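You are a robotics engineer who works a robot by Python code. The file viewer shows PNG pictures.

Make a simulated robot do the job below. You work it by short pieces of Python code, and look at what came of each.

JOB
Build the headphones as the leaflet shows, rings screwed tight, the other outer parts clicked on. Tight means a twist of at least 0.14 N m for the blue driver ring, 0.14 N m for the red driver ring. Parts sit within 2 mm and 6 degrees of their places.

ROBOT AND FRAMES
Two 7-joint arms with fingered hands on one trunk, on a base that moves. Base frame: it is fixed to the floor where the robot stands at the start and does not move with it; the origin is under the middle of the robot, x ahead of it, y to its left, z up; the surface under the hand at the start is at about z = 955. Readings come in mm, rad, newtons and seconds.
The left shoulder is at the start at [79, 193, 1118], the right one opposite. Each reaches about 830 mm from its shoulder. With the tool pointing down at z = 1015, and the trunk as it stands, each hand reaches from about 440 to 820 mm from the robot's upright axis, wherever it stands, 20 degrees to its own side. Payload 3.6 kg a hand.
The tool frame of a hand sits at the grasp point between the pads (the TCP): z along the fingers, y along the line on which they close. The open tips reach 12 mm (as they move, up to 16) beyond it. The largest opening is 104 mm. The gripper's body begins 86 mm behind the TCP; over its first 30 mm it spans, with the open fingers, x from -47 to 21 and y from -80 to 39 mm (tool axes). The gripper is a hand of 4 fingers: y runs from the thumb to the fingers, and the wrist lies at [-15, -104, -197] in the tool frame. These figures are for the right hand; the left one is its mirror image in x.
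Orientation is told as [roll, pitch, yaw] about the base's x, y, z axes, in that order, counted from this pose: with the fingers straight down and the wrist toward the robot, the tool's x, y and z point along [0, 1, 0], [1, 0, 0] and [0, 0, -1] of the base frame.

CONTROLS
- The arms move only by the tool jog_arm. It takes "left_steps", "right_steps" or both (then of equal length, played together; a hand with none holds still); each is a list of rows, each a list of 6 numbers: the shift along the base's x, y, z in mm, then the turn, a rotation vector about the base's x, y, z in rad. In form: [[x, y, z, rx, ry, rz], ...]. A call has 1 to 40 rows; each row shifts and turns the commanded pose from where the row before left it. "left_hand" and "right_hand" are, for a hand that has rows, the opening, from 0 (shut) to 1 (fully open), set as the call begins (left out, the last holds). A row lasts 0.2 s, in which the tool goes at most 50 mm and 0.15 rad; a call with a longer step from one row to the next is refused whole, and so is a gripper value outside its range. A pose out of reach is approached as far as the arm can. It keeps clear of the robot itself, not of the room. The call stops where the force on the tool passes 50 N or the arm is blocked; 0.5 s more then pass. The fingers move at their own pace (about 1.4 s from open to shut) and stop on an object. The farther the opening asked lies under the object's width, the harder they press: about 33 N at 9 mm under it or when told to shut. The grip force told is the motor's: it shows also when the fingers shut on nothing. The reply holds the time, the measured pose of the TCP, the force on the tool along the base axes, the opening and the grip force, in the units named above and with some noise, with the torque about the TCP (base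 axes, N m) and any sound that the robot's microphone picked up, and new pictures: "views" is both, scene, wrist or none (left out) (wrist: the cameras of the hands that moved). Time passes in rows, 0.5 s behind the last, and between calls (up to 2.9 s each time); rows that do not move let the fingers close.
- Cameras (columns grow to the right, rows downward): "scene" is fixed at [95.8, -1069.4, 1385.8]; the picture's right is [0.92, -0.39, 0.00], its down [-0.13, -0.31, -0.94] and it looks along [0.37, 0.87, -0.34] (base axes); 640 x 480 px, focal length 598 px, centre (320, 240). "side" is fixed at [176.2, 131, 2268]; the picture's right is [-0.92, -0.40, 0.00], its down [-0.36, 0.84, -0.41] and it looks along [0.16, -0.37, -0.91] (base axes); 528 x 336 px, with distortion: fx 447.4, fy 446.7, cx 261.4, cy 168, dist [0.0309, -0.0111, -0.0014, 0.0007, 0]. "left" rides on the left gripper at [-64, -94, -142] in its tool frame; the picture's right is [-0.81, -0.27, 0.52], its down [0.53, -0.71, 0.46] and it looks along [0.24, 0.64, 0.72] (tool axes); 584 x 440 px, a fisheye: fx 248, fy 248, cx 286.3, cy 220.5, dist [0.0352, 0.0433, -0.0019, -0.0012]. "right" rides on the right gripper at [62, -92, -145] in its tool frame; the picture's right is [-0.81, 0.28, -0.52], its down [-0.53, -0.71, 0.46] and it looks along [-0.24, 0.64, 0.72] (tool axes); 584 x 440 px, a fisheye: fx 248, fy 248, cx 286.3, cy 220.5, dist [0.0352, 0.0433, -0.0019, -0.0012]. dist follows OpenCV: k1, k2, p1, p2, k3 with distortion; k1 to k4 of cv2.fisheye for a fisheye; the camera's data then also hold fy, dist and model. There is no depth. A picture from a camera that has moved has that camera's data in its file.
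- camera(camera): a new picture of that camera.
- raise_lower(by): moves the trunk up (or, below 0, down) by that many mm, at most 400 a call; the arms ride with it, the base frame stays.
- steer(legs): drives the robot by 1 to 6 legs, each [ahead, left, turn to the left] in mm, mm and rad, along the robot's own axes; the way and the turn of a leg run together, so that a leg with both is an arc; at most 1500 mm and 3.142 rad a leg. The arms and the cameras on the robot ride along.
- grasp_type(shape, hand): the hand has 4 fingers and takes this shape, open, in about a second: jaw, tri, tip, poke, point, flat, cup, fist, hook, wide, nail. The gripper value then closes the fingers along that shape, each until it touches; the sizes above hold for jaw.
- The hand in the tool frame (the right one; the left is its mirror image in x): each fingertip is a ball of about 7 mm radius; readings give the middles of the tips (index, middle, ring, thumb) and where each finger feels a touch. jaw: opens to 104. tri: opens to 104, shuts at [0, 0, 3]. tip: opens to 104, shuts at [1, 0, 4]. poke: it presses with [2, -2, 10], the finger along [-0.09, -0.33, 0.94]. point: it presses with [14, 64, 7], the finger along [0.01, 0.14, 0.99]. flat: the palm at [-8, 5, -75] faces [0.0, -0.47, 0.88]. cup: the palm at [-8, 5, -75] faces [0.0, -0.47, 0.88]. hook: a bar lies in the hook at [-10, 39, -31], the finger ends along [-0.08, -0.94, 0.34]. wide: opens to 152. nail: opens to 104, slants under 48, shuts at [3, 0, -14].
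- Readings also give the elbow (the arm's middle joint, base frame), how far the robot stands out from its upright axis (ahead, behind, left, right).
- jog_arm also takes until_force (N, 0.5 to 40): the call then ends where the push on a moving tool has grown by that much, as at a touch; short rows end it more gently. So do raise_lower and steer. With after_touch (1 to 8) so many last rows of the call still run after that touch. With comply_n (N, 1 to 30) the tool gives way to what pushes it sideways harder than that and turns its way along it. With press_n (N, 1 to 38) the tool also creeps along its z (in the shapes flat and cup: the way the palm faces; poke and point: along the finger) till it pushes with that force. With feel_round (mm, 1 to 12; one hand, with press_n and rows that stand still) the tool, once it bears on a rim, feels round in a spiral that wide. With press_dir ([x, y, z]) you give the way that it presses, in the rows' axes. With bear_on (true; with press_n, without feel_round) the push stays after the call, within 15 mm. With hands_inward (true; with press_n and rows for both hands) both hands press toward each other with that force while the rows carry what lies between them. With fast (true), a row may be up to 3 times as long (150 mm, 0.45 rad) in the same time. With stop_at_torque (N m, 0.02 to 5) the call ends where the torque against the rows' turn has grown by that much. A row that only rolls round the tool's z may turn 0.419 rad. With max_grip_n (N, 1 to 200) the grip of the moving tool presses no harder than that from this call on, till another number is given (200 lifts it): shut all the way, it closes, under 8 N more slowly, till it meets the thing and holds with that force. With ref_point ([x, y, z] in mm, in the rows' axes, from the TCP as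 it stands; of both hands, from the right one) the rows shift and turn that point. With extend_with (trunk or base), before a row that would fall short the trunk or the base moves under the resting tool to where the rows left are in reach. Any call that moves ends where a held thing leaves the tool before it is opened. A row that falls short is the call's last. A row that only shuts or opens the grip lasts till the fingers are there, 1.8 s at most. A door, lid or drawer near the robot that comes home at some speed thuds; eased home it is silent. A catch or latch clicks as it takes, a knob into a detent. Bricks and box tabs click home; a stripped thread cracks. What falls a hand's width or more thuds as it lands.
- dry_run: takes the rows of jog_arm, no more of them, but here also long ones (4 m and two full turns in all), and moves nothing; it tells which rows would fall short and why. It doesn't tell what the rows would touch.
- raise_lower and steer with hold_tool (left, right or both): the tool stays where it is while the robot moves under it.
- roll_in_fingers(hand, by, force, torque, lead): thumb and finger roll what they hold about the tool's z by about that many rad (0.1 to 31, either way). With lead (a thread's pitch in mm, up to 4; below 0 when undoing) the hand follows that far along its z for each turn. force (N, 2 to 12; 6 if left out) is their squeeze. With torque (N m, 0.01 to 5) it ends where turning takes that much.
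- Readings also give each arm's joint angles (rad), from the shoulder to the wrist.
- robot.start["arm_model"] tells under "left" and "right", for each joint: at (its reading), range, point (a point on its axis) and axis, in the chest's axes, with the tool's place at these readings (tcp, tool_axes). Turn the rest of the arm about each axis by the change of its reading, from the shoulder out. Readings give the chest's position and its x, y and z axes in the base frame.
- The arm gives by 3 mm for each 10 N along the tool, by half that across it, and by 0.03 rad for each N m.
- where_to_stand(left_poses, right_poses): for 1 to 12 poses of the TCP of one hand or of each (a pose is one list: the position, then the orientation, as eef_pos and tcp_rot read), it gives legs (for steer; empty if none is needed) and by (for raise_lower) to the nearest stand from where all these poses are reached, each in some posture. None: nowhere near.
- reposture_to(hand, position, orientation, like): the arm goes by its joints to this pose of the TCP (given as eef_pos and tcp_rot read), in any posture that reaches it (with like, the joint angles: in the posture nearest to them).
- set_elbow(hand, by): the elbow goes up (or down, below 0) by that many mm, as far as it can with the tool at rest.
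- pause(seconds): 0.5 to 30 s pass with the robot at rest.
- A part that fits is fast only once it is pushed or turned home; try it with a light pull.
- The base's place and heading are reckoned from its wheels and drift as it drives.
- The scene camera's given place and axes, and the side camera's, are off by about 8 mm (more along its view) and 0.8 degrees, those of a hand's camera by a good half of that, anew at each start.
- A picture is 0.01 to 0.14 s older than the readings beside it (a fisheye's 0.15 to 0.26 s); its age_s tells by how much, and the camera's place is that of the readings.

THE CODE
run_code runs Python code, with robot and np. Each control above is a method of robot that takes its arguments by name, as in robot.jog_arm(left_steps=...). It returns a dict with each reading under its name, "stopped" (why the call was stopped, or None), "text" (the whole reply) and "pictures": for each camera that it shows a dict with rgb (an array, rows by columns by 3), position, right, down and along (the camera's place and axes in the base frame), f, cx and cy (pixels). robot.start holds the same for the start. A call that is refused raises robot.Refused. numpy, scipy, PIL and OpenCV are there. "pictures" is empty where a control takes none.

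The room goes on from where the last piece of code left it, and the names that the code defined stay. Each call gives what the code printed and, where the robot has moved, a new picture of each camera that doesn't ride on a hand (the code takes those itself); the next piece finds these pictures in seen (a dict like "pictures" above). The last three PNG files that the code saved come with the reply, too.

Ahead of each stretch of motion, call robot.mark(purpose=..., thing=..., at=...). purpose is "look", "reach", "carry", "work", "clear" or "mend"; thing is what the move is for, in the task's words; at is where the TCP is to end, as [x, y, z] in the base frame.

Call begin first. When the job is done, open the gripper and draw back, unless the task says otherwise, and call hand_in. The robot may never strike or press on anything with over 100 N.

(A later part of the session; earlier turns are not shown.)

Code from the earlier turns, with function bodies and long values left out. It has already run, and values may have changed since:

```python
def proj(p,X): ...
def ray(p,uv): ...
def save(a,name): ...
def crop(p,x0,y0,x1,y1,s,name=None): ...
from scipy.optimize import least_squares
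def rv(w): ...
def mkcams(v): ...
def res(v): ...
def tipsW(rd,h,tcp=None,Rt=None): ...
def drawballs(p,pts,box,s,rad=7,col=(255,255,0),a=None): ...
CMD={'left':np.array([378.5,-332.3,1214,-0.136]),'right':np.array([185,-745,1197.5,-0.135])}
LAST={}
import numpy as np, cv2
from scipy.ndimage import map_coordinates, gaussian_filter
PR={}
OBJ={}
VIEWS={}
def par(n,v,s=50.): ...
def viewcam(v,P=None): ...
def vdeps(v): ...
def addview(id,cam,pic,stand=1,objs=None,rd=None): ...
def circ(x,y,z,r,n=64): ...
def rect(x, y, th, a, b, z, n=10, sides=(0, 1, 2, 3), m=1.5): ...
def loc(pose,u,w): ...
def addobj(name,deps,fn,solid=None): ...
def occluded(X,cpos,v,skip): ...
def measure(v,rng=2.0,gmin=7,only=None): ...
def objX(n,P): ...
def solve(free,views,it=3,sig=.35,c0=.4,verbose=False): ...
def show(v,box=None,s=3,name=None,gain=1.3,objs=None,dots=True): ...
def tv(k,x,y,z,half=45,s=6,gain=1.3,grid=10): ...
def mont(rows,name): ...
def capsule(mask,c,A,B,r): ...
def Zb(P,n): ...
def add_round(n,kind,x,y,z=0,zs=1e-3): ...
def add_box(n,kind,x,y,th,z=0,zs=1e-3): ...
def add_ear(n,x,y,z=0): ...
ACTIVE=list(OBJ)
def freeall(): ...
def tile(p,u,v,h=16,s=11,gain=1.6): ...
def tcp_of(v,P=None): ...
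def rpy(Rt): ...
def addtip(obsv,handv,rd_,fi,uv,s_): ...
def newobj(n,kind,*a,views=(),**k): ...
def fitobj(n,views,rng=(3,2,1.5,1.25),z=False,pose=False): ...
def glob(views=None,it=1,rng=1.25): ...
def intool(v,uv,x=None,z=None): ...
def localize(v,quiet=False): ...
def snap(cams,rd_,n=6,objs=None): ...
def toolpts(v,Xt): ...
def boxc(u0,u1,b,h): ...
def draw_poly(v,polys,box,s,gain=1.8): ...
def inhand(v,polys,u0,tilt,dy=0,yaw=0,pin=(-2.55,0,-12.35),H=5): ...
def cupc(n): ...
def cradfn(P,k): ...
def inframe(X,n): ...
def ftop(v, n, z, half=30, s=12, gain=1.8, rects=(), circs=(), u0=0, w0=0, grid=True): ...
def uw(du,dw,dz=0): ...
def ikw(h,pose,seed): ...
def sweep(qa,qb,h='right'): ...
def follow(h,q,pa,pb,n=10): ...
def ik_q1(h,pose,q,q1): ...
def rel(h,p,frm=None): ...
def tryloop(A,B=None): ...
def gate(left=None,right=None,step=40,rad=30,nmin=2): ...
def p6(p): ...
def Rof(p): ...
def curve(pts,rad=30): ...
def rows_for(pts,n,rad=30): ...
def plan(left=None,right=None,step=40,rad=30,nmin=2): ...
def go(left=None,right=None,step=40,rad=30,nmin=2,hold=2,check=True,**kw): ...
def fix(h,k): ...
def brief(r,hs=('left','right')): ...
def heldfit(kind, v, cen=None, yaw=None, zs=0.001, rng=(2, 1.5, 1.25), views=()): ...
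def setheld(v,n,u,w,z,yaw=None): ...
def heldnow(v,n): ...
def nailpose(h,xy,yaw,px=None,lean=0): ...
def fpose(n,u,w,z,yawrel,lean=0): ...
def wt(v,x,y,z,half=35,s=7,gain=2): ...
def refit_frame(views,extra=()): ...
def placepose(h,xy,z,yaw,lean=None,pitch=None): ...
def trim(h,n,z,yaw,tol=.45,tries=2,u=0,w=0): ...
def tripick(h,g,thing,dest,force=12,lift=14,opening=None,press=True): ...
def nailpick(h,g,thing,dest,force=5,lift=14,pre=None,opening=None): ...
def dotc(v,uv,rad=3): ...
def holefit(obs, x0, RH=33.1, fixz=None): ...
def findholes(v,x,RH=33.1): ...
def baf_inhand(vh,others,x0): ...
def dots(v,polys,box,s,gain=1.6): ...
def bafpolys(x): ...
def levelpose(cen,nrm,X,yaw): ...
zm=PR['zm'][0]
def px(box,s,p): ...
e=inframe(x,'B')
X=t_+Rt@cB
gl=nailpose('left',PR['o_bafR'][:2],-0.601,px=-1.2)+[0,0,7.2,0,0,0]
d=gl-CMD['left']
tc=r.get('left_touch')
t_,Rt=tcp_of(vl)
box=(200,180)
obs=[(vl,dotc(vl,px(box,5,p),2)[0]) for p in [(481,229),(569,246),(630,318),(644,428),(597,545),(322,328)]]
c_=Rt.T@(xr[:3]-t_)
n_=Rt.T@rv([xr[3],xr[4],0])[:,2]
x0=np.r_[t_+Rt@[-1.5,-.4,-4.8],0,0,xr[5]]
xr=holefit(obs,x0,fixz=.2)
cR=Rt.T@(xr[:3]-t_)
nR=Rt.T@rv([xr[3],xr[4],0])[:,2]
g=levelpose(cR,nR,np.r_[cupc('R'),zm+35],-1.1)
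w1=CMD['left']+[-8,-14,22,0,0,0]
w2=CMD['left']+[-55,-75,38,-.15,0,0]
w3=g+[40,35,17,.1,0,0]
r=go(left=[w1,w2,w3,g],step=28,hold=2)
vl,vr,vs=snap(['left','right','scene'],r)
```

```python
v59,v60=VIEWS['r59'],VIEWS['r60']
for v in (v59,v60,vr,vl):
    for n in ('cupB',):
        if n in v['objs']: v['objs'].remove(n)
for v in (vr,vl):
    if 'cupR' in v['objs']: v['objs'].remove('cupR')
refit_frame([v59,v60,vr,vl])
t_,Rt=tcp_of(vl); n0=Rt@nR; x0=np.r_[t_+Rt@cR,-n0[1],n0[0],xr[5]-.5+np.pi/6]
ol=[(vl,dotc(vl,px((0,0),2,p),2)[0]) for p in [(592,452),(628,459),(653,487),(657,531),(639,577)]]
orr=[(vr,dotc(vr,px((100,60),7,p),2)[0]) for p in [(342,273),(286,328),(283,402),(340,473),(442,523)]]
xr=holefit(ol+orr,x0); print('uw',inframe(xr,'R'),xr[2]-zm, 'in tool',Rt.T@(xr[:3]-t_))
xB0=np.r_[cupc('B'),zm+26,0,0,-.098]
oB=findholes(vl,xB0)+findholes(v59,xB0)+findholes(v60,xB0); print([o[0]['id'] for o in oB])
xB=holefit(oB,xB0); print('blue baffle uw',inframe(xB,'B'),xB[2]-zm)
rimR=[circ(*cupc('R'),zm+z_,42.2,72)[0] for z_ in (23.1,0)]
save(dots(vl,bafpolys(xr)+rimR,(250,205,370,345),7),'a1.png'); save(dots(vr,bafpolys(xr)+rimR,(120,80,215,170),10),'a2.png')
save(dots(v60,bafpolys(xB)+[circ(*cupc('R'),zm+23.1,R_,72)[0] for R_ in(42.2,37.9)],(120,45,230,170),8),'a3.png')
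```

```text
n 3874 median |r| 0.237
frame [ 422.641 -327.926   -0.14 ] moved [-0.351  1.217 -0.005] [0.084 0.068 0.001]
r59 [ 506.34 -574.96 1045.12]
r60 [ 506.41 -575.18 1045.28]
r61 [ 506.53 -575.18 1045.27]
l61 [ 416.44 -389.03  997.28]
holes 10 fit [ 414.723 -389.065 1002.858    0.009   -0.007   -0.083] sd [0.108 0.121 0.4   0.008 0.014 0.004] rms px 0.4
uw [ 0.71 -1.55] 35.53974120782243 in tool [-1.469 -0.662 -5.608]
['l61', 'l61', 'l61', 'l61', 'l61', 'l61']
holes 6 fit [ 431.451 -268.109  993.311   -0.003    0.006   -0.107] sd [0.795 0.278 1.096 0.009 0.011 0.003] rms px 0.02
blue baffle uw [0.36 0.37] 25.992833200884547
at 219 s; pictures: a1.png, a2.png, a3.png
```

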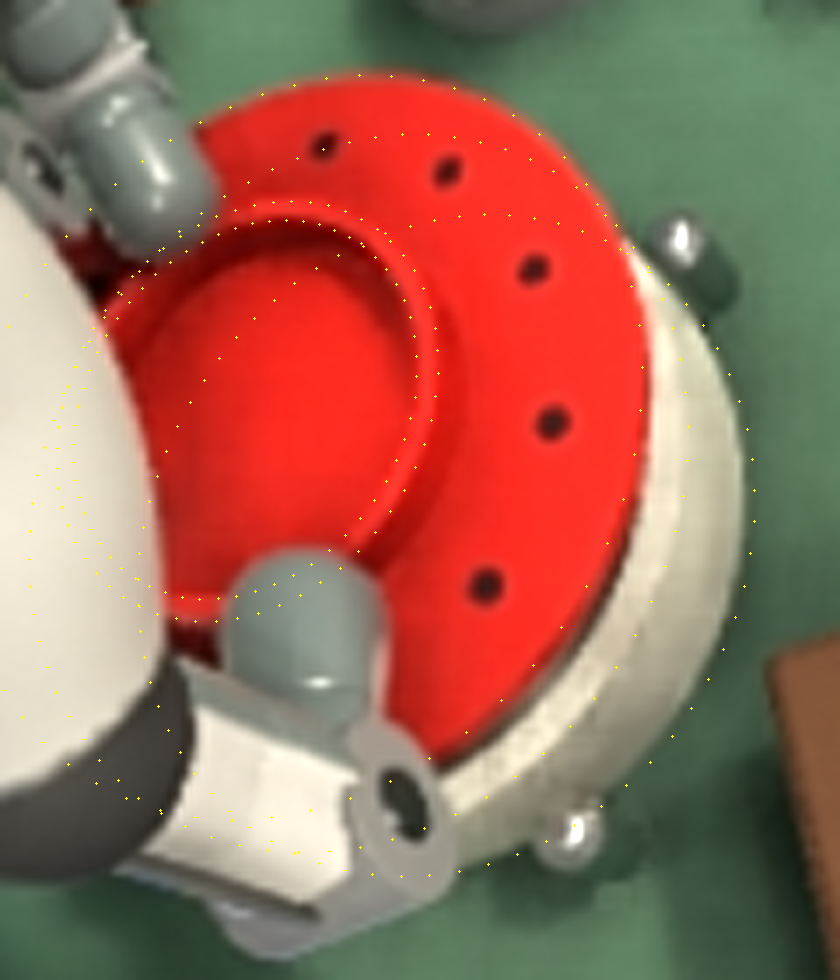

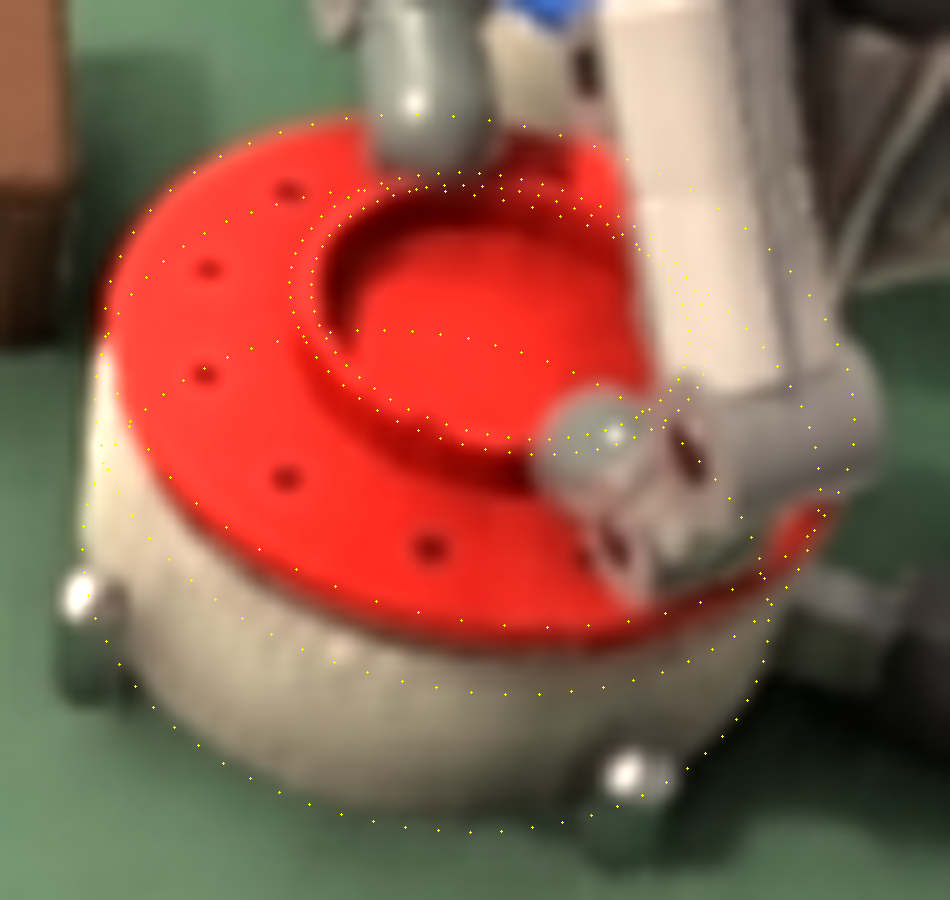

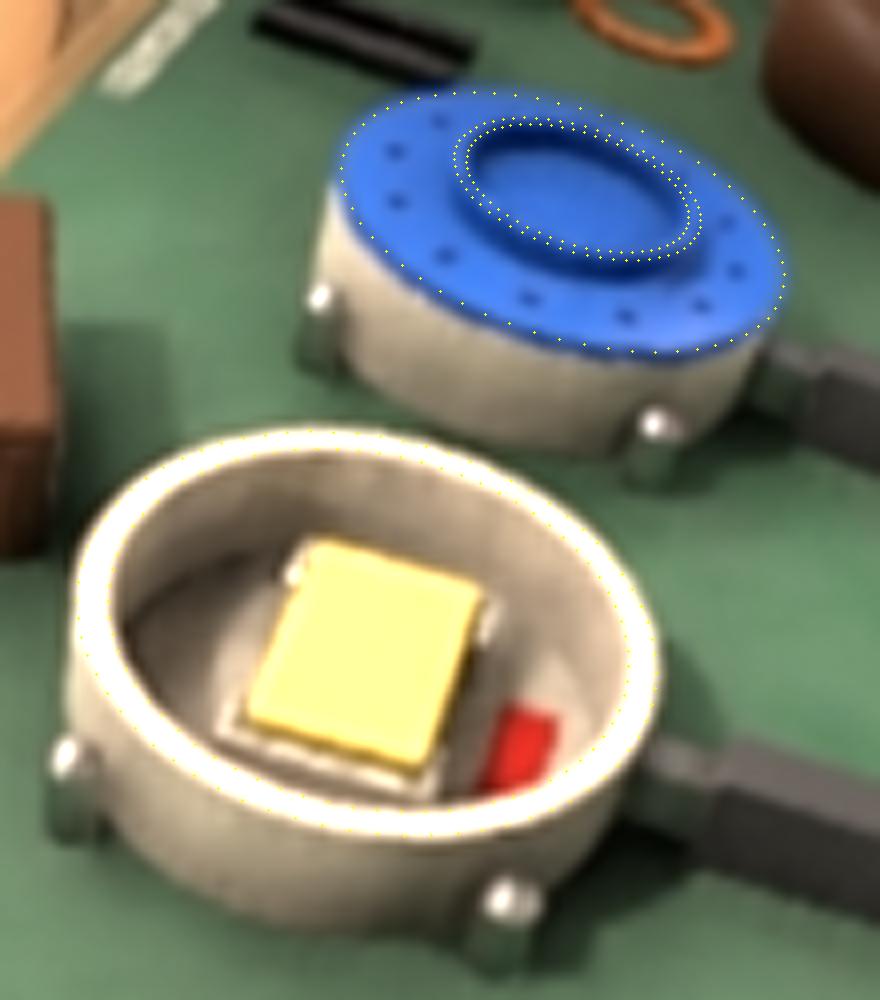

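```python
cR=Rt.T@(xr[:3]-t_)
d=uw(-.6,1.4,-3.2)
robot.mark(purpose="carry",thing="red baffle",at=[416.,-387.6,988.])
r=robot.jog_arm(left_steps=[[*map(float,d),0,0,0],[0]*6,[0]*6]); brief(r,['left'])
if 'cupR' in ACTIVE: ACTIVE.remove('cupR')
vl,=snap(['left'],r); t_,Rt=tcp_of(vl); X=t_+Rt@cR; e=inframe(X,'R'); print('uw',e,'z',X[2]-zm)
if abs(e).max()<.75:
    r=robot.jog_arm(left_steps=[[0,0,-1.5,0,0,0]]*6,until_force=3); brief(r,['left'])
    r=robot.pause(seconds=.5); brief(r,['left'])
    vl,vr=snap(['left','right'],r); t_,Rt=tcp_of(vl); X=t_+Rt@cR; print('uw',inframe(X,'R'),'z',X[2]-zm)
    x=np.r_[X,0,0,xr[5]]; x=holefit(findholes(vl,x)+findholes(vr,x),x,fixz=.5); print(inframe(x,'R'),x[2]-zm)
    save(dots(vl,bafpolys(x)+rimR,(250,205,370,345),7),'a1.png'); save(dots(vr,bafpolys(x)+rimR,(120,80,215,170),10),'a2.png')
```

```text
Traceback (most recent call last):
  File "code101", line 4, in <module>
    r=robot.jog_arm(left_steps=[[*map(float,d),0,0,0],[0]*6,[0]*6]); brief(r,['left'])
Refused: a row must be a list of 6 entries
at 219 s; pictures: none, as the robot has not moved
```

```python
d=uw(-.6,1.4,-3.2); print(d)
r=robot.jog_arm(left_steps=[[*map(float,d[:3]),0,0,0],[0]*6,[0]*6]); brief(r,['left'])
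if 'cupR' in ACTIVE: ACTIVE.remove('cupR')
vl,=snap(['left'],r); t_,Rt=tcp_of(vl); X=t_+Rt@cR; e=inframe(X,'R'); print('uw',e,'z',X[2]-zm)
if abs(e).max()<.75:
    r=robot.jog_arm(left_steps=[[0,0,-1.5,0,0,0]]*6,until_force=3); brief(r,['left'])
    r=robot.pause(seconds=.5); brief(r,['left'])
    vl,vr=snap(['left','right'],r); t_,Rt=tcp_of(vl); X=t_+Rt@cR; print('uw',inframe(X,'R'),'z',X[2]-zm)
    x=np.r_[X,0,0,xr[5]]; x=holefit(findholes(vl,x)+findholes(vr,x),x,fixz=.5); print(inframe(x,'R'),x[2]-zm)
    save(dots(vl,bafpolys(x)+rimR,(250,205,370,345),7),'a1.png'); save(dots(vr,bafpolys(x)+rimR,(120,80,215,170),10),'a2.png')
```

```text
[-0.3982971506128776, 1.4701562433339057, -3.2, 0, 0, 0]
t 219.2 
  left [417.0, -388.9, 994.2] [0.017, -0.017, -1.098] F [0.11, -0.04, -0.33] M [-0.04, -0.01, 0.02] w 40.2 g 8.3 tips [-1.1, 27.5, -14.0] [-1.5, -28.4, -14.2] touch [[-1.1, 23.1, -9.2], None, None, [-2.1, -22.6, -11.1]]
l62 tcp [ 415.84 -388.13  993.7 ] [ 0.014 -0.015 -1.101] n 376 med 0.2 corr [-0.1 -0.8 -0.2] sd [0.07 0.09 0.11]
uw [-0.01 -0.74] z 31.96177897427151
t 221.0 heard: snap | stopped in row 6 (left hand): the force on the tool changed by as much as was asked; the commanded pose now lies on the row's line, as far along as the tool got
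  left [417.3, -387.1, 990.4] [0.017, -0.016, -1.098] F [0.9, -0.4, -0.7] M [0.02, -0.03, 0.04] w 39.9 g 8.3 tips [-1.1, 26.8, -14.0] [-0.3, -29.1, -14.0] touch [[-0.8, 22.5, -9.5], None, None, [-1.9, -24.8, -9.7]]
t 221.5 
  left [417.3, -387.1, 990.5] [0.017, -0.016, -1.098] F [-0.11, -0.11, -0.53] M [-0.01, 0.01, 0.03] w 39.9 g 7.9 tips [-1.1, 26.8, -14.0] [-0.3, -29.1, -14.0] touch [[-0.3, 22.3, -10.3], None, None, [-1.9, -23.3, -10.1]]
l63 tcp [ 415.7  -387.61  988.93] [ 0.016 -0.014 -1.097] n 353 med 0.21 corr [0.4 0.6 0. ] sd [0.06 0.08 0.11]
r63 tcp [ 506.52 -575.13 1045.22] [0.004 0.004 1.049] n 761 med 0.25 corr [0.8 0.7 0.5] sd [0.11 0.09 0.15]
uw [-0.22 -0.27] z 27.184883923572443
holes 9 fit [ 413.837 -387.076  994.967    0.019   -0.03    -0.07 ] sd [0.115 0.12  0.339 0.009 0.011 0.004] rms px 0.5
[-0.44  0.29] 27.648154227802593
at 221 s; pictures: scene, side, a1.png, a2.png
```

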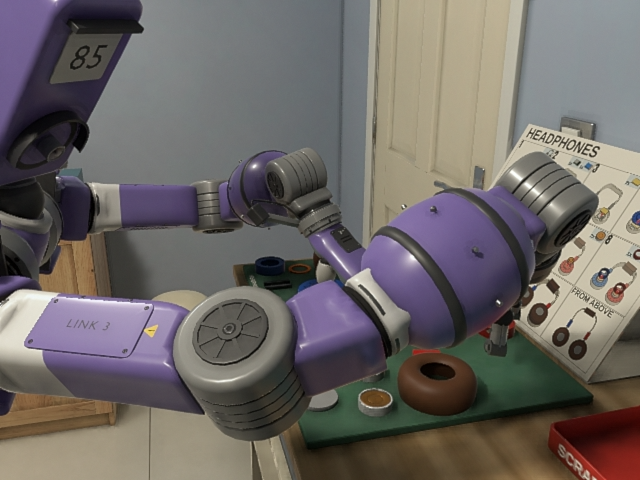

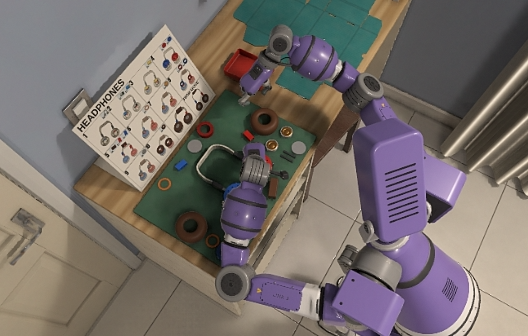

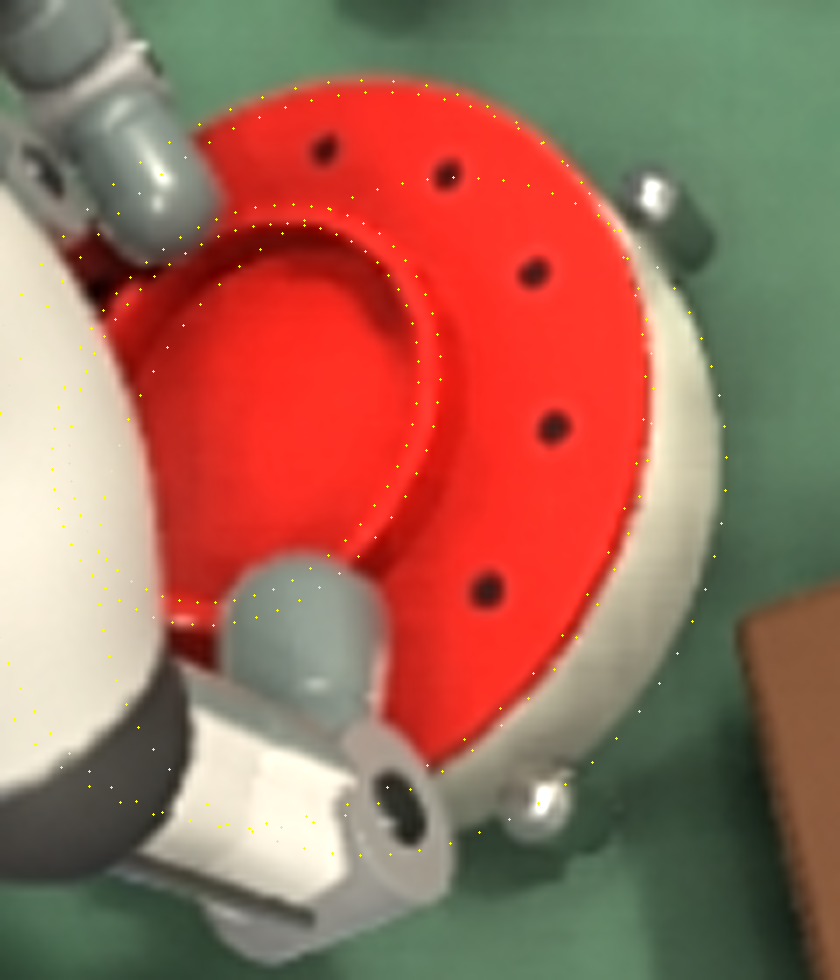

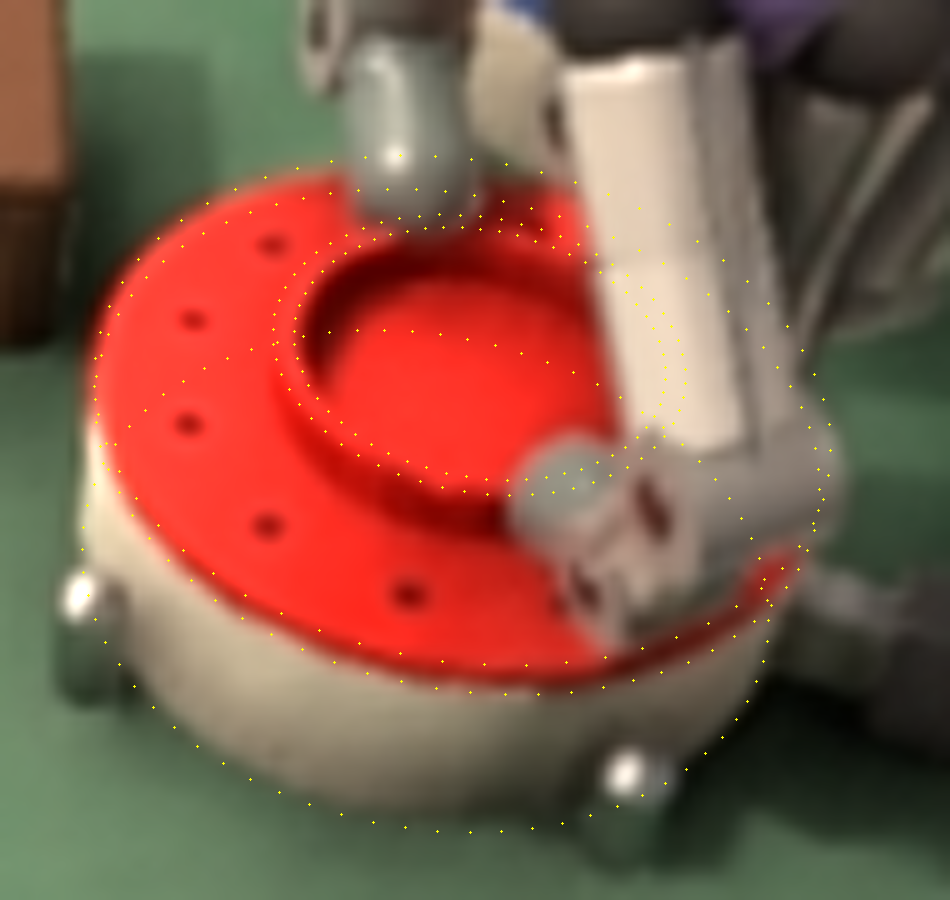

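```python
robot.mark(purpose="work",thing="red baffle",at=[415.7,-387.6,987.5])
r=robot.jog_arm(left_steps=[[0]*6]*5,press_n=10,press_dir=[0,0,-1]); brief(r,['left'])
vl,vr=snap(['left','right'],r); t_,Rt=tcp_of(vl); X=t_+Rt@cR; print('uw',inframe(X,'R'),'z',X[2]-zm)
x=np.r_[cupc('R'),zm+26,0,0,-.07]
save(dots(vr,bafpolys(x)+rimR[:1],(120,80,215,170),10),'a2.png')
r=robot.jog_arm(left_steps=[[0,0,3,0,0,0],[0,0,3,0,0,0],[0]*6,[0]*6,[0]*6]); brief(r,['left'])
vl,vr=snap(['left','right'],r); t_,Rt=tcp_of(vl); X=t_+Rt@cR; print('uw',inframe(X,'R'),'z',X[2]-zm)
save(dots(vr,bafpolys(x)+rimR[:1],(120,80,215,170),10),'a3.png')
```

```text
t 222.6 
  left [417.4, -386.4, 987.7] [0.016, -0.021, -1.1] F [0.52, 1.15, 6.61] M [-0.04, 0.01, 0.01] w 40.5 g 8.3 tips [-0.7, 27.6, -14.2] [-1.8, -28.3, -14.5] touch [[-0.1, 22.8, -11.5], None, None, [-2.0, -23.8, -11.1]]
l64 tcp [ 416.09 -387.49  986.91] [ 0.015 -0.02  -1.1  ] n 383 med 0.24 corr [-0.5 -1.3 -0.5] sd [0.06 0.09 0.11]
r64 tcp [ 506.13 -574.93 1045.32] [0.004 0.004 1.049] n 775 med 0.26 corr [ 1.4  0.5 -0.1] sd [0.11 0.1  0.15]
uw [ 0.13 -0.06] z 25.157931411940694
t 223.7 
  left [418.5, -387.2, 988.5] [0.016, -0.014, -1.101] F [-0.06, 0.01, 1.24] M [0.02, 0.02, 0.01] w 40.1 g 7.9 tips [-0.6, 25.1, -14.4] [-1.4, -28.7, -14.8] touch [[0.2, 21.5, -9.5], None, None, [-1.9, -24.0, -10.7]]
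l65 tcp [ 416.08 -387.69  988.01] [ 0.014 -0.014 -1.1  ] n 371 med 0.2 corr [ 0.2 -0.7 -0.3] sd [0.06 0.08 0.11]
r65 tcp [ 506.46 -575.19 1045.39] [0.004 0.004 1.048] n 765 med 0.26 corr [ 1.3  0.5 -0.1] sd [0.11 0.1  0.15]
uw [ 0.17 -0.29] z 26.264104009919606
at 224 s; pictures: scene, side, a2.png, a3.png
```

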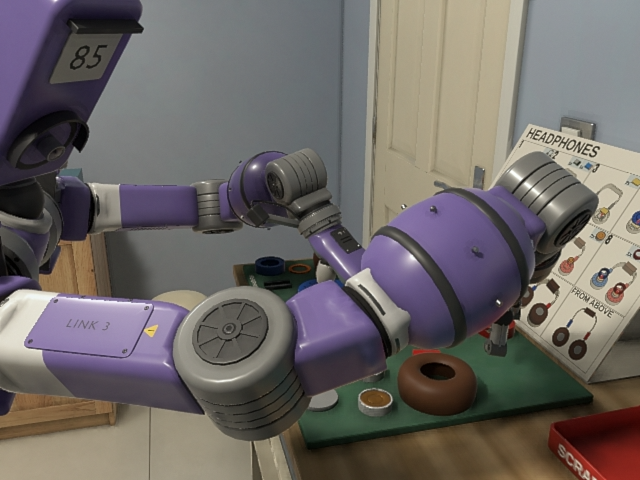

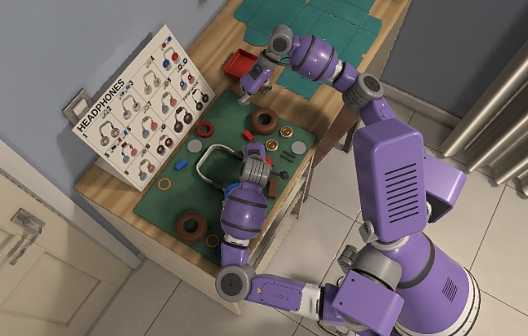

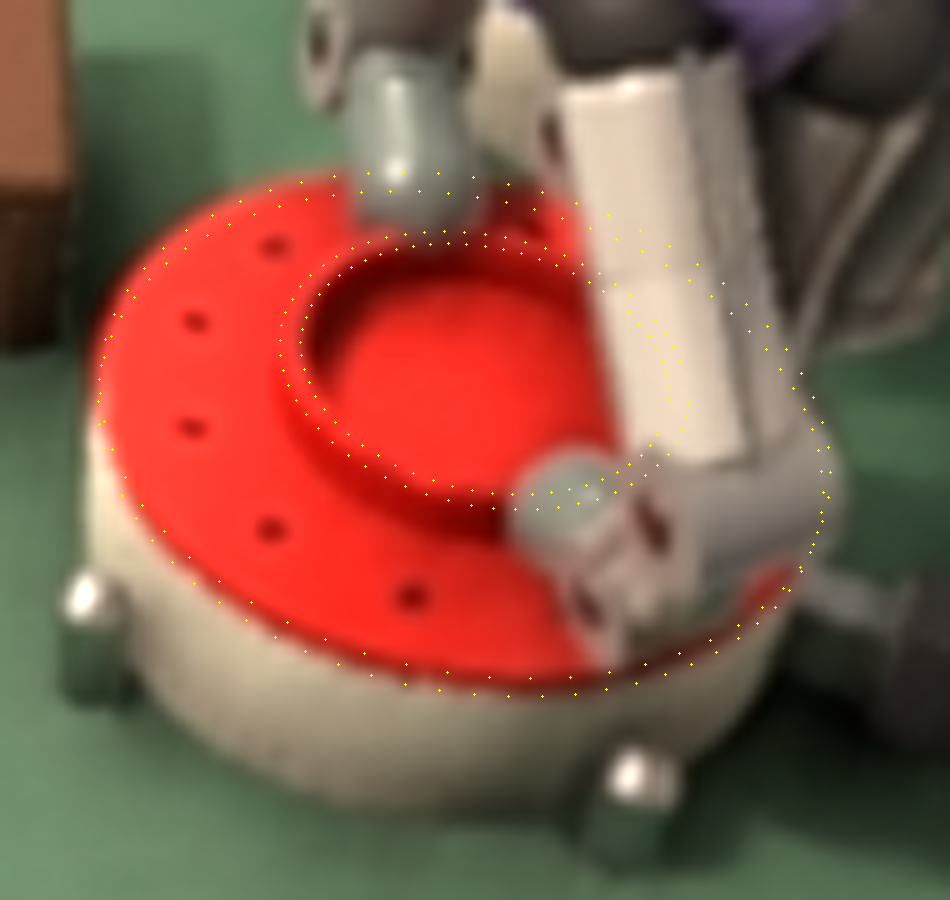

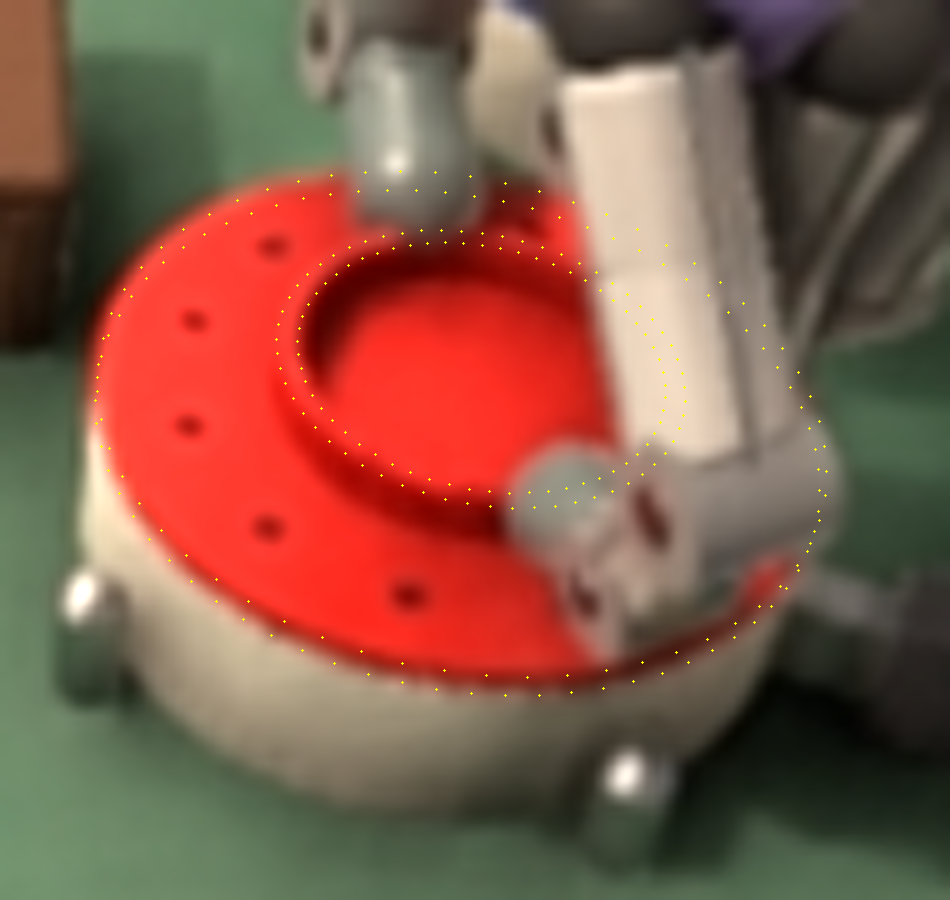

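```python
r=robot.jog_arm(left_steps=[[0,0,2.2,0,0,0],[0]*6,[0]*6,[0]*6]); brief(r,['left']); LAST['r']=r
vl,vr=snap(['left','right'],r); t_,Rt=tcp_of(vl); X=t_+Rt@cR; print('uw',inframe(X,'R'),'z',X[2]-zm)
save(dots(vr,bafpolys(x)+rimR[:1],(120,80,215,170),10),'a3.png')
print({k:v for k,v in PR.items() if k.startswith('S_') or 'ear' in k or 'clip' in k or 'hpad' in k})
print(OBJ['earR'],OBJ['clipR'])
print(list(VIEWS))
crop(vr['pic'],140,175,270,325,7,'a1.png')
```

```text
t 224.6 
  left [416.6, -385.9, 990.4] [0.016, -0.014, -1.101] F [0.11, -0.01, -1.01] M [-0.04, -0.03, -0.01] w 40.0 g 8.1 tips [-0.6, 25.1, -14.4] [-1.4, -28.7, -14.8] touch [[-0.7, 21.0, -8.8], None, None, [-2.3, -24.1, -10.6]]
l66 tcp [ 416.2  -387.69  989.55] [ 0.014 -0.013 -1.101] n 364 med 0.18 corr [-0.5 -0.  -0.7] sd [0.06 0.08 0.12]
r66 tcp [ 506.48 -575.11 1045.23] [0.004 0.004 1.048] n 768 med 0.26 corr [ 1.9  0.2 -0.2] sd [0.11 0.09 0.15]
uw [ 0.29 -0.28] z 27.808211732169298
{'S_cup': array([60.09 , 42.201, 37.861, 23.142]), 'S_mark': array([26.034,  4.974, 12.975,  3.293]), 'S_crad': array([14.914, 21.929,  1.17 , 13.718]), 'S_sl': array([73.839, 19.061,  5.768, 18.725]), 'S_band': array([164.993,   2.579,  23.122]), 'S_disc': array([23.247,  4.669]), 'S_drv': array([20.102, 10.737]), 'S_gas': array([20.317, 14.438,  3.887]), 'S_ring': array([27.012, 17.005, 16.158, 14.43 ]), 'S_baf': array([42.22 ,  7.213,  6.683, 20.956, 13.338, 23.326]), 'S_bat': array([19.61 , 11.561,  6.015]), 'S_foam': array([19.876, 12.851,  5.549]), 'S_board': array([  7.974,  10.491,  11.021,   5.593, -12.929,   5.536,   5.517,   1.144]), 'S_clip': array([18.475,  8.936, 12.713]), 'S_pad': array([30.373, 11.566, 25.66 ]), 'S_rail': array([22.997,  1.897,  3.729,  9.209]), 'o_clipR': array([ 489.504, -479.233,   -0.448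]), 'z_clipR': array([-0.]), 'o_clipB': array([ 643.479, -298.054,    1.184]), 'z_clipB': array([-0.]), 'o_hpad': array([ 342.813, -338.785,    1.846]), 'z_hpad': array([0.]), 'o_earL': array([ 524., -128.]), 'z_earL': array([0.]), 'o_earR': array([ 464., -544.]), 'z_earR': array([0.])}
{'deps': ['o_earR'], 'fn': <function add_ear.<locals>.<lambda> at 0x7f32b14efc40>, 'solid': <function add_ear.<locals>.<lambda> at 0x7f32b14ef420>} {'deps': ['o_clipR', 'z_clipR', 'S_clip', 'zm'], 'fn': <function add_box.<locals>.fn at 0x7f32b14ef920>, 'solid': <function add_box.<locals>.solid at 0x7f32b14efba0>}
['s0', 'd0', 'l0', 'r0', 'l1', 'r1', 'l3', 'r3', 's3', 'd3', 'l4', 'l5', 'l6', 'l7', 'l8', 'l9', 'l10', 'l11', 'r11', 's11', 'l12', 's12', 'l16', 's16', 'r17', 'l17', 'r18', 's18', 'r19', 'r20', 's20', 'r21', 'r22', 's22', 'r23', 'l23', 's23', 'r24', 'l24', 'r25', 'r26', 'r27', 'l27', 'r28', 'l28', 'r29', 'r30', 'l30', 'r31', 'r32', 'l33', 'r34', 'l34', 'r35', 'l35', 'r36', 'l36', 'l37', 'r37', 's37', 'l38', 'l39', 'l40', 'r40', 'l41', 'l42', 'l43', 'l44', 'l45', 'r45', 'd45', 'r46', 'l46', 'r47', 's47', 'r48', 'r49', 's49', 'r50', 's50', 'r51', 's51', 'r52', 'l52', 's52', 'd53', 'r54', 'r55', 's55', 'r56', 'r57', 's57', 'r58', 's58', 'l59', 'r59', 'l60', 'r60', 'l61', 'r61', 's61', 'l62', 'l63', 'r63', 'l64', 'r64', 'l65', 'r65', 'l66', 'r66']
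at 225 s; pictures: scene, side, a3.png, a1.png
```

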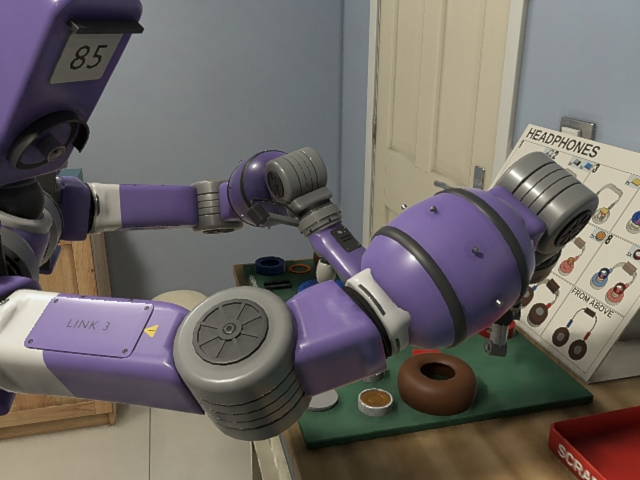

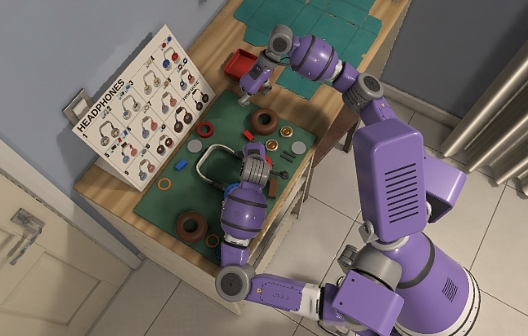

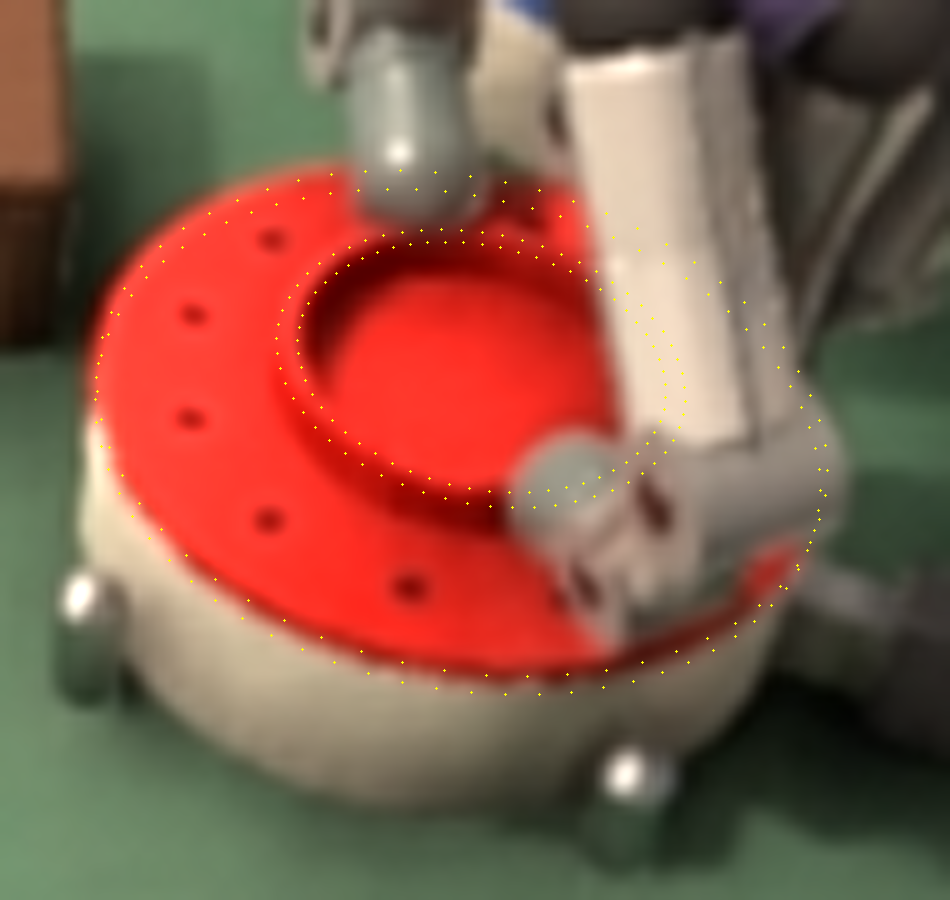

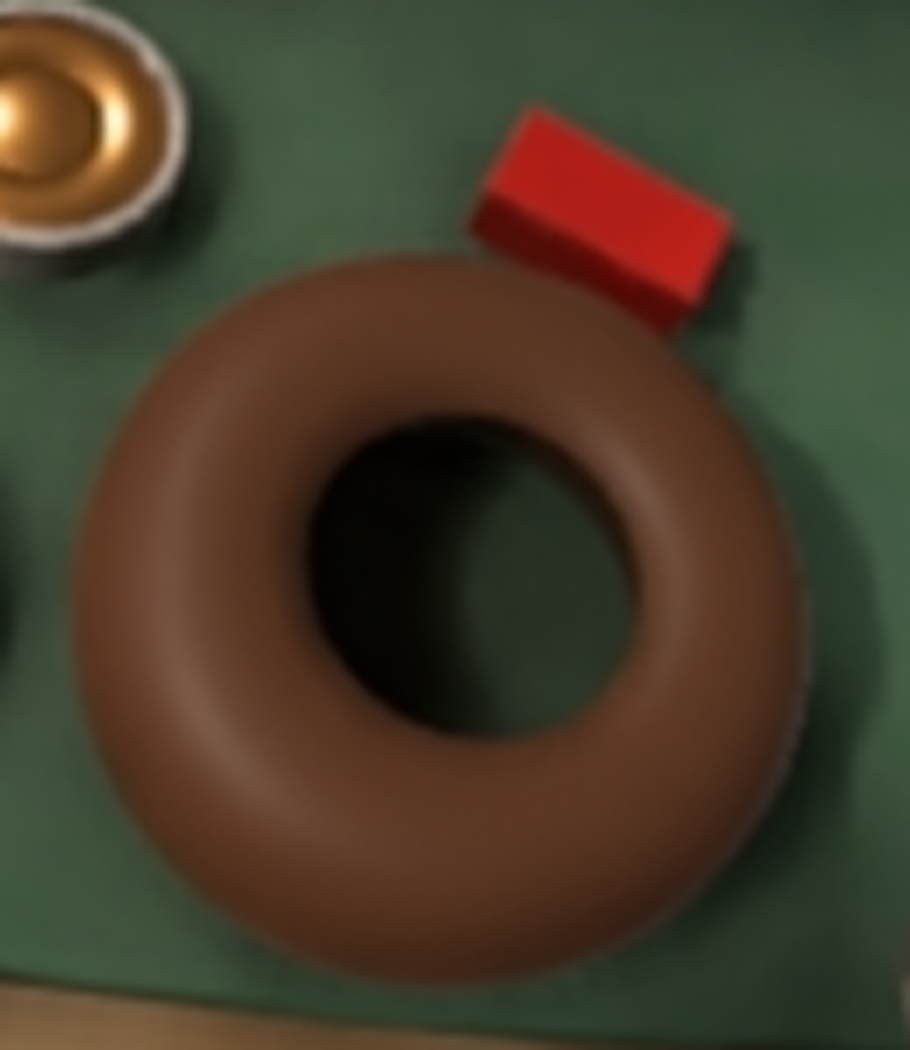

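```python
from scipy.ndimage import map_coordinates
def padpts(v,C,inner=False,R0=45):
    c=viewcam(v); im=v['pic']['rgb'].astype(float); f=gaussian_filter((im[...,0]-im[...,1])/(im[...,0]+im[...,1]+25),.5); out=[]
    Rch=gaussian_filter(im[...,0],.5)
    uc=proj(c,np.r_[C,zm+18]); S=np.linalg.norm(proj(c,circ(*C,zm+18,R0,36)[0])-uc,axis=1).max()
    for a in np.arange(0,6.283,.07):
        d=np.array([np.cos(a),np.sin(a)]); s=np.arange(0,S*1.5,.1); P=uc+s[:,None]*d
        if not((P>2).all() and P[:,0].max()<im.shape[1]-2 and P[:,1].max()<im.shape[0]-2): continue
        y=map_coordinates(f,P.T[::-1],order=1)
        br=(y>.12)&(y<.36)
        if br.sum()<30: continue
        if not inner:
            i0=np.argmax(np.convolve(br,np.ones(25),'same')>24); j=np.where(y[i0:]<-.03)[0]
            if not len(j): continue
            j=i0+j[0]
            if j+25>=len(y) or j<30 or y[j+8:j+25].max()>-.06 or not br[j-28:j-14].all() or y[i0:j].max()>.4: continue
            ys=map_coordinates(im[...,0]-im[...,1],P.T[::-1],order=1); th=(ys[j-20]+ys[j+14])/2; k=j-20+np.argmax(ys[j-20:j+15]<th); out.append(P[k])
        else:
            yr=map_coordinates(Rch,P.T[::-1],order=1); i0=np.argmax(np.convolve(br&(yr>45),np.ones(15),'same')>14)
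            if i0<40: continue
            ys=map_coordinates(im[...,0]-im[...,1],P.T[::-1],order=1); th=(ys[i0-32]+ys[i0+5])/2; k=i0-32+np.argmax(ys[i0-32:i0+6]>th); out.append(P[k])
    return np.array(out)
def padres(c,uv,C,S):
    Rc_,a,b,zc,p=S; D=np.array([ray(c,q) for q in uv]); o=c['position']
    t0=((np.r_[C,zm+zc]-o)@D.T); t=t0[:,None]+np.linspace(-60,60,241); X=o+t[...,None]*D[:,None]
    rr=np.hypot(X[...,0]-C[0],X[...,1]-C[1]); F=(abs((rr-Rc_)/a)**p+abs((X[...,2]-zm-zc)/b)**p)**(1/p)
    return (F.min(1)-1)*(a+b)/2
DATA=[]
for n,vs_ in (('earR',['r66','r51','l61','r50','s61']),('earL',['l52','l60','r52','r66'])):
    for k in vs_:
        v=VIEWS[k]; uv=padpts(v,PR['o_'+n]); 
        if len(uv): DATA.append((n,v,uv))
        print(n,k,len(uv))
for n,k in (('earR','r66'),('earR','r51'),('earL','l52')):
    uv=padpts(VIEWS[k],PR['o_'+n],True); print(n,k,'in',len(uv))
    if len(uv): DATA.append((n,VIEWS[k],uv))
cams=[viewcam(v) for _,v,_ in DATA]
f=lambda x:np.concatenate([padres(c,uv,x[:2] if n=='earR' else x[2:4],x[4:]) for c,(n,v,uv) in zip(cams,DATA)])
s=least_squares(f,[464,-544,524,-128,35,12,17,18,2.3],loss='soft_l1',f_scale=.3); EAR=s.x
print(s.x.round(2),np.median(abs(s.fun)),np.sqrt(np.diag(np.linalg.inv(s.jac.T@s.jac))).round(2)*.3)
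def padpolys(C,S,z0=0):
    Rc_,a,b,zc,p=S; return [circ(*C,zm+z0+zc+b*np.sign(np.sin(t))*abs(np.sin(t))**(2/p),Rc_+a*np.sign(np.cos(t))*abs(np.cos(t))**(2/p),48)[0] for t in np.arange(0,6.28,np.pi/4)]
save(dots(VIEWS['r66'],padpolys(EAR[:2],EAR[4:]),(140,175,270,325),7),'a1.png')
save(dots(VIEWS['l61'],padpolys(EAR[:2],EAR[4:]),(230,100,340,210),8),'a2.png')
save(dots(VIEWS['s61'],padpolys(EAR[:2],EAR[4:]),(385,335,495,425),9),'a3.png')
```

```text
earR r66 0
earR r51 0
earR l61 0
earR r50 0
earR s61 1
earL l52 0
earL l60 0
earL r52 0
earL r66 0
earR r66 in 90
earR r51 in 49
earL l52 in 60
[ 462.12 -545.66  517.42 -126.62 1825.93 1804.48    9.61   30.17    5.55] 0.08739489203928827 [    0.129     0.162     0.18      0.171 91997.457 91997.379    78.609     0.486     4.059]
at 225 s; pictures: a1.png, a2.png, a3.png
```

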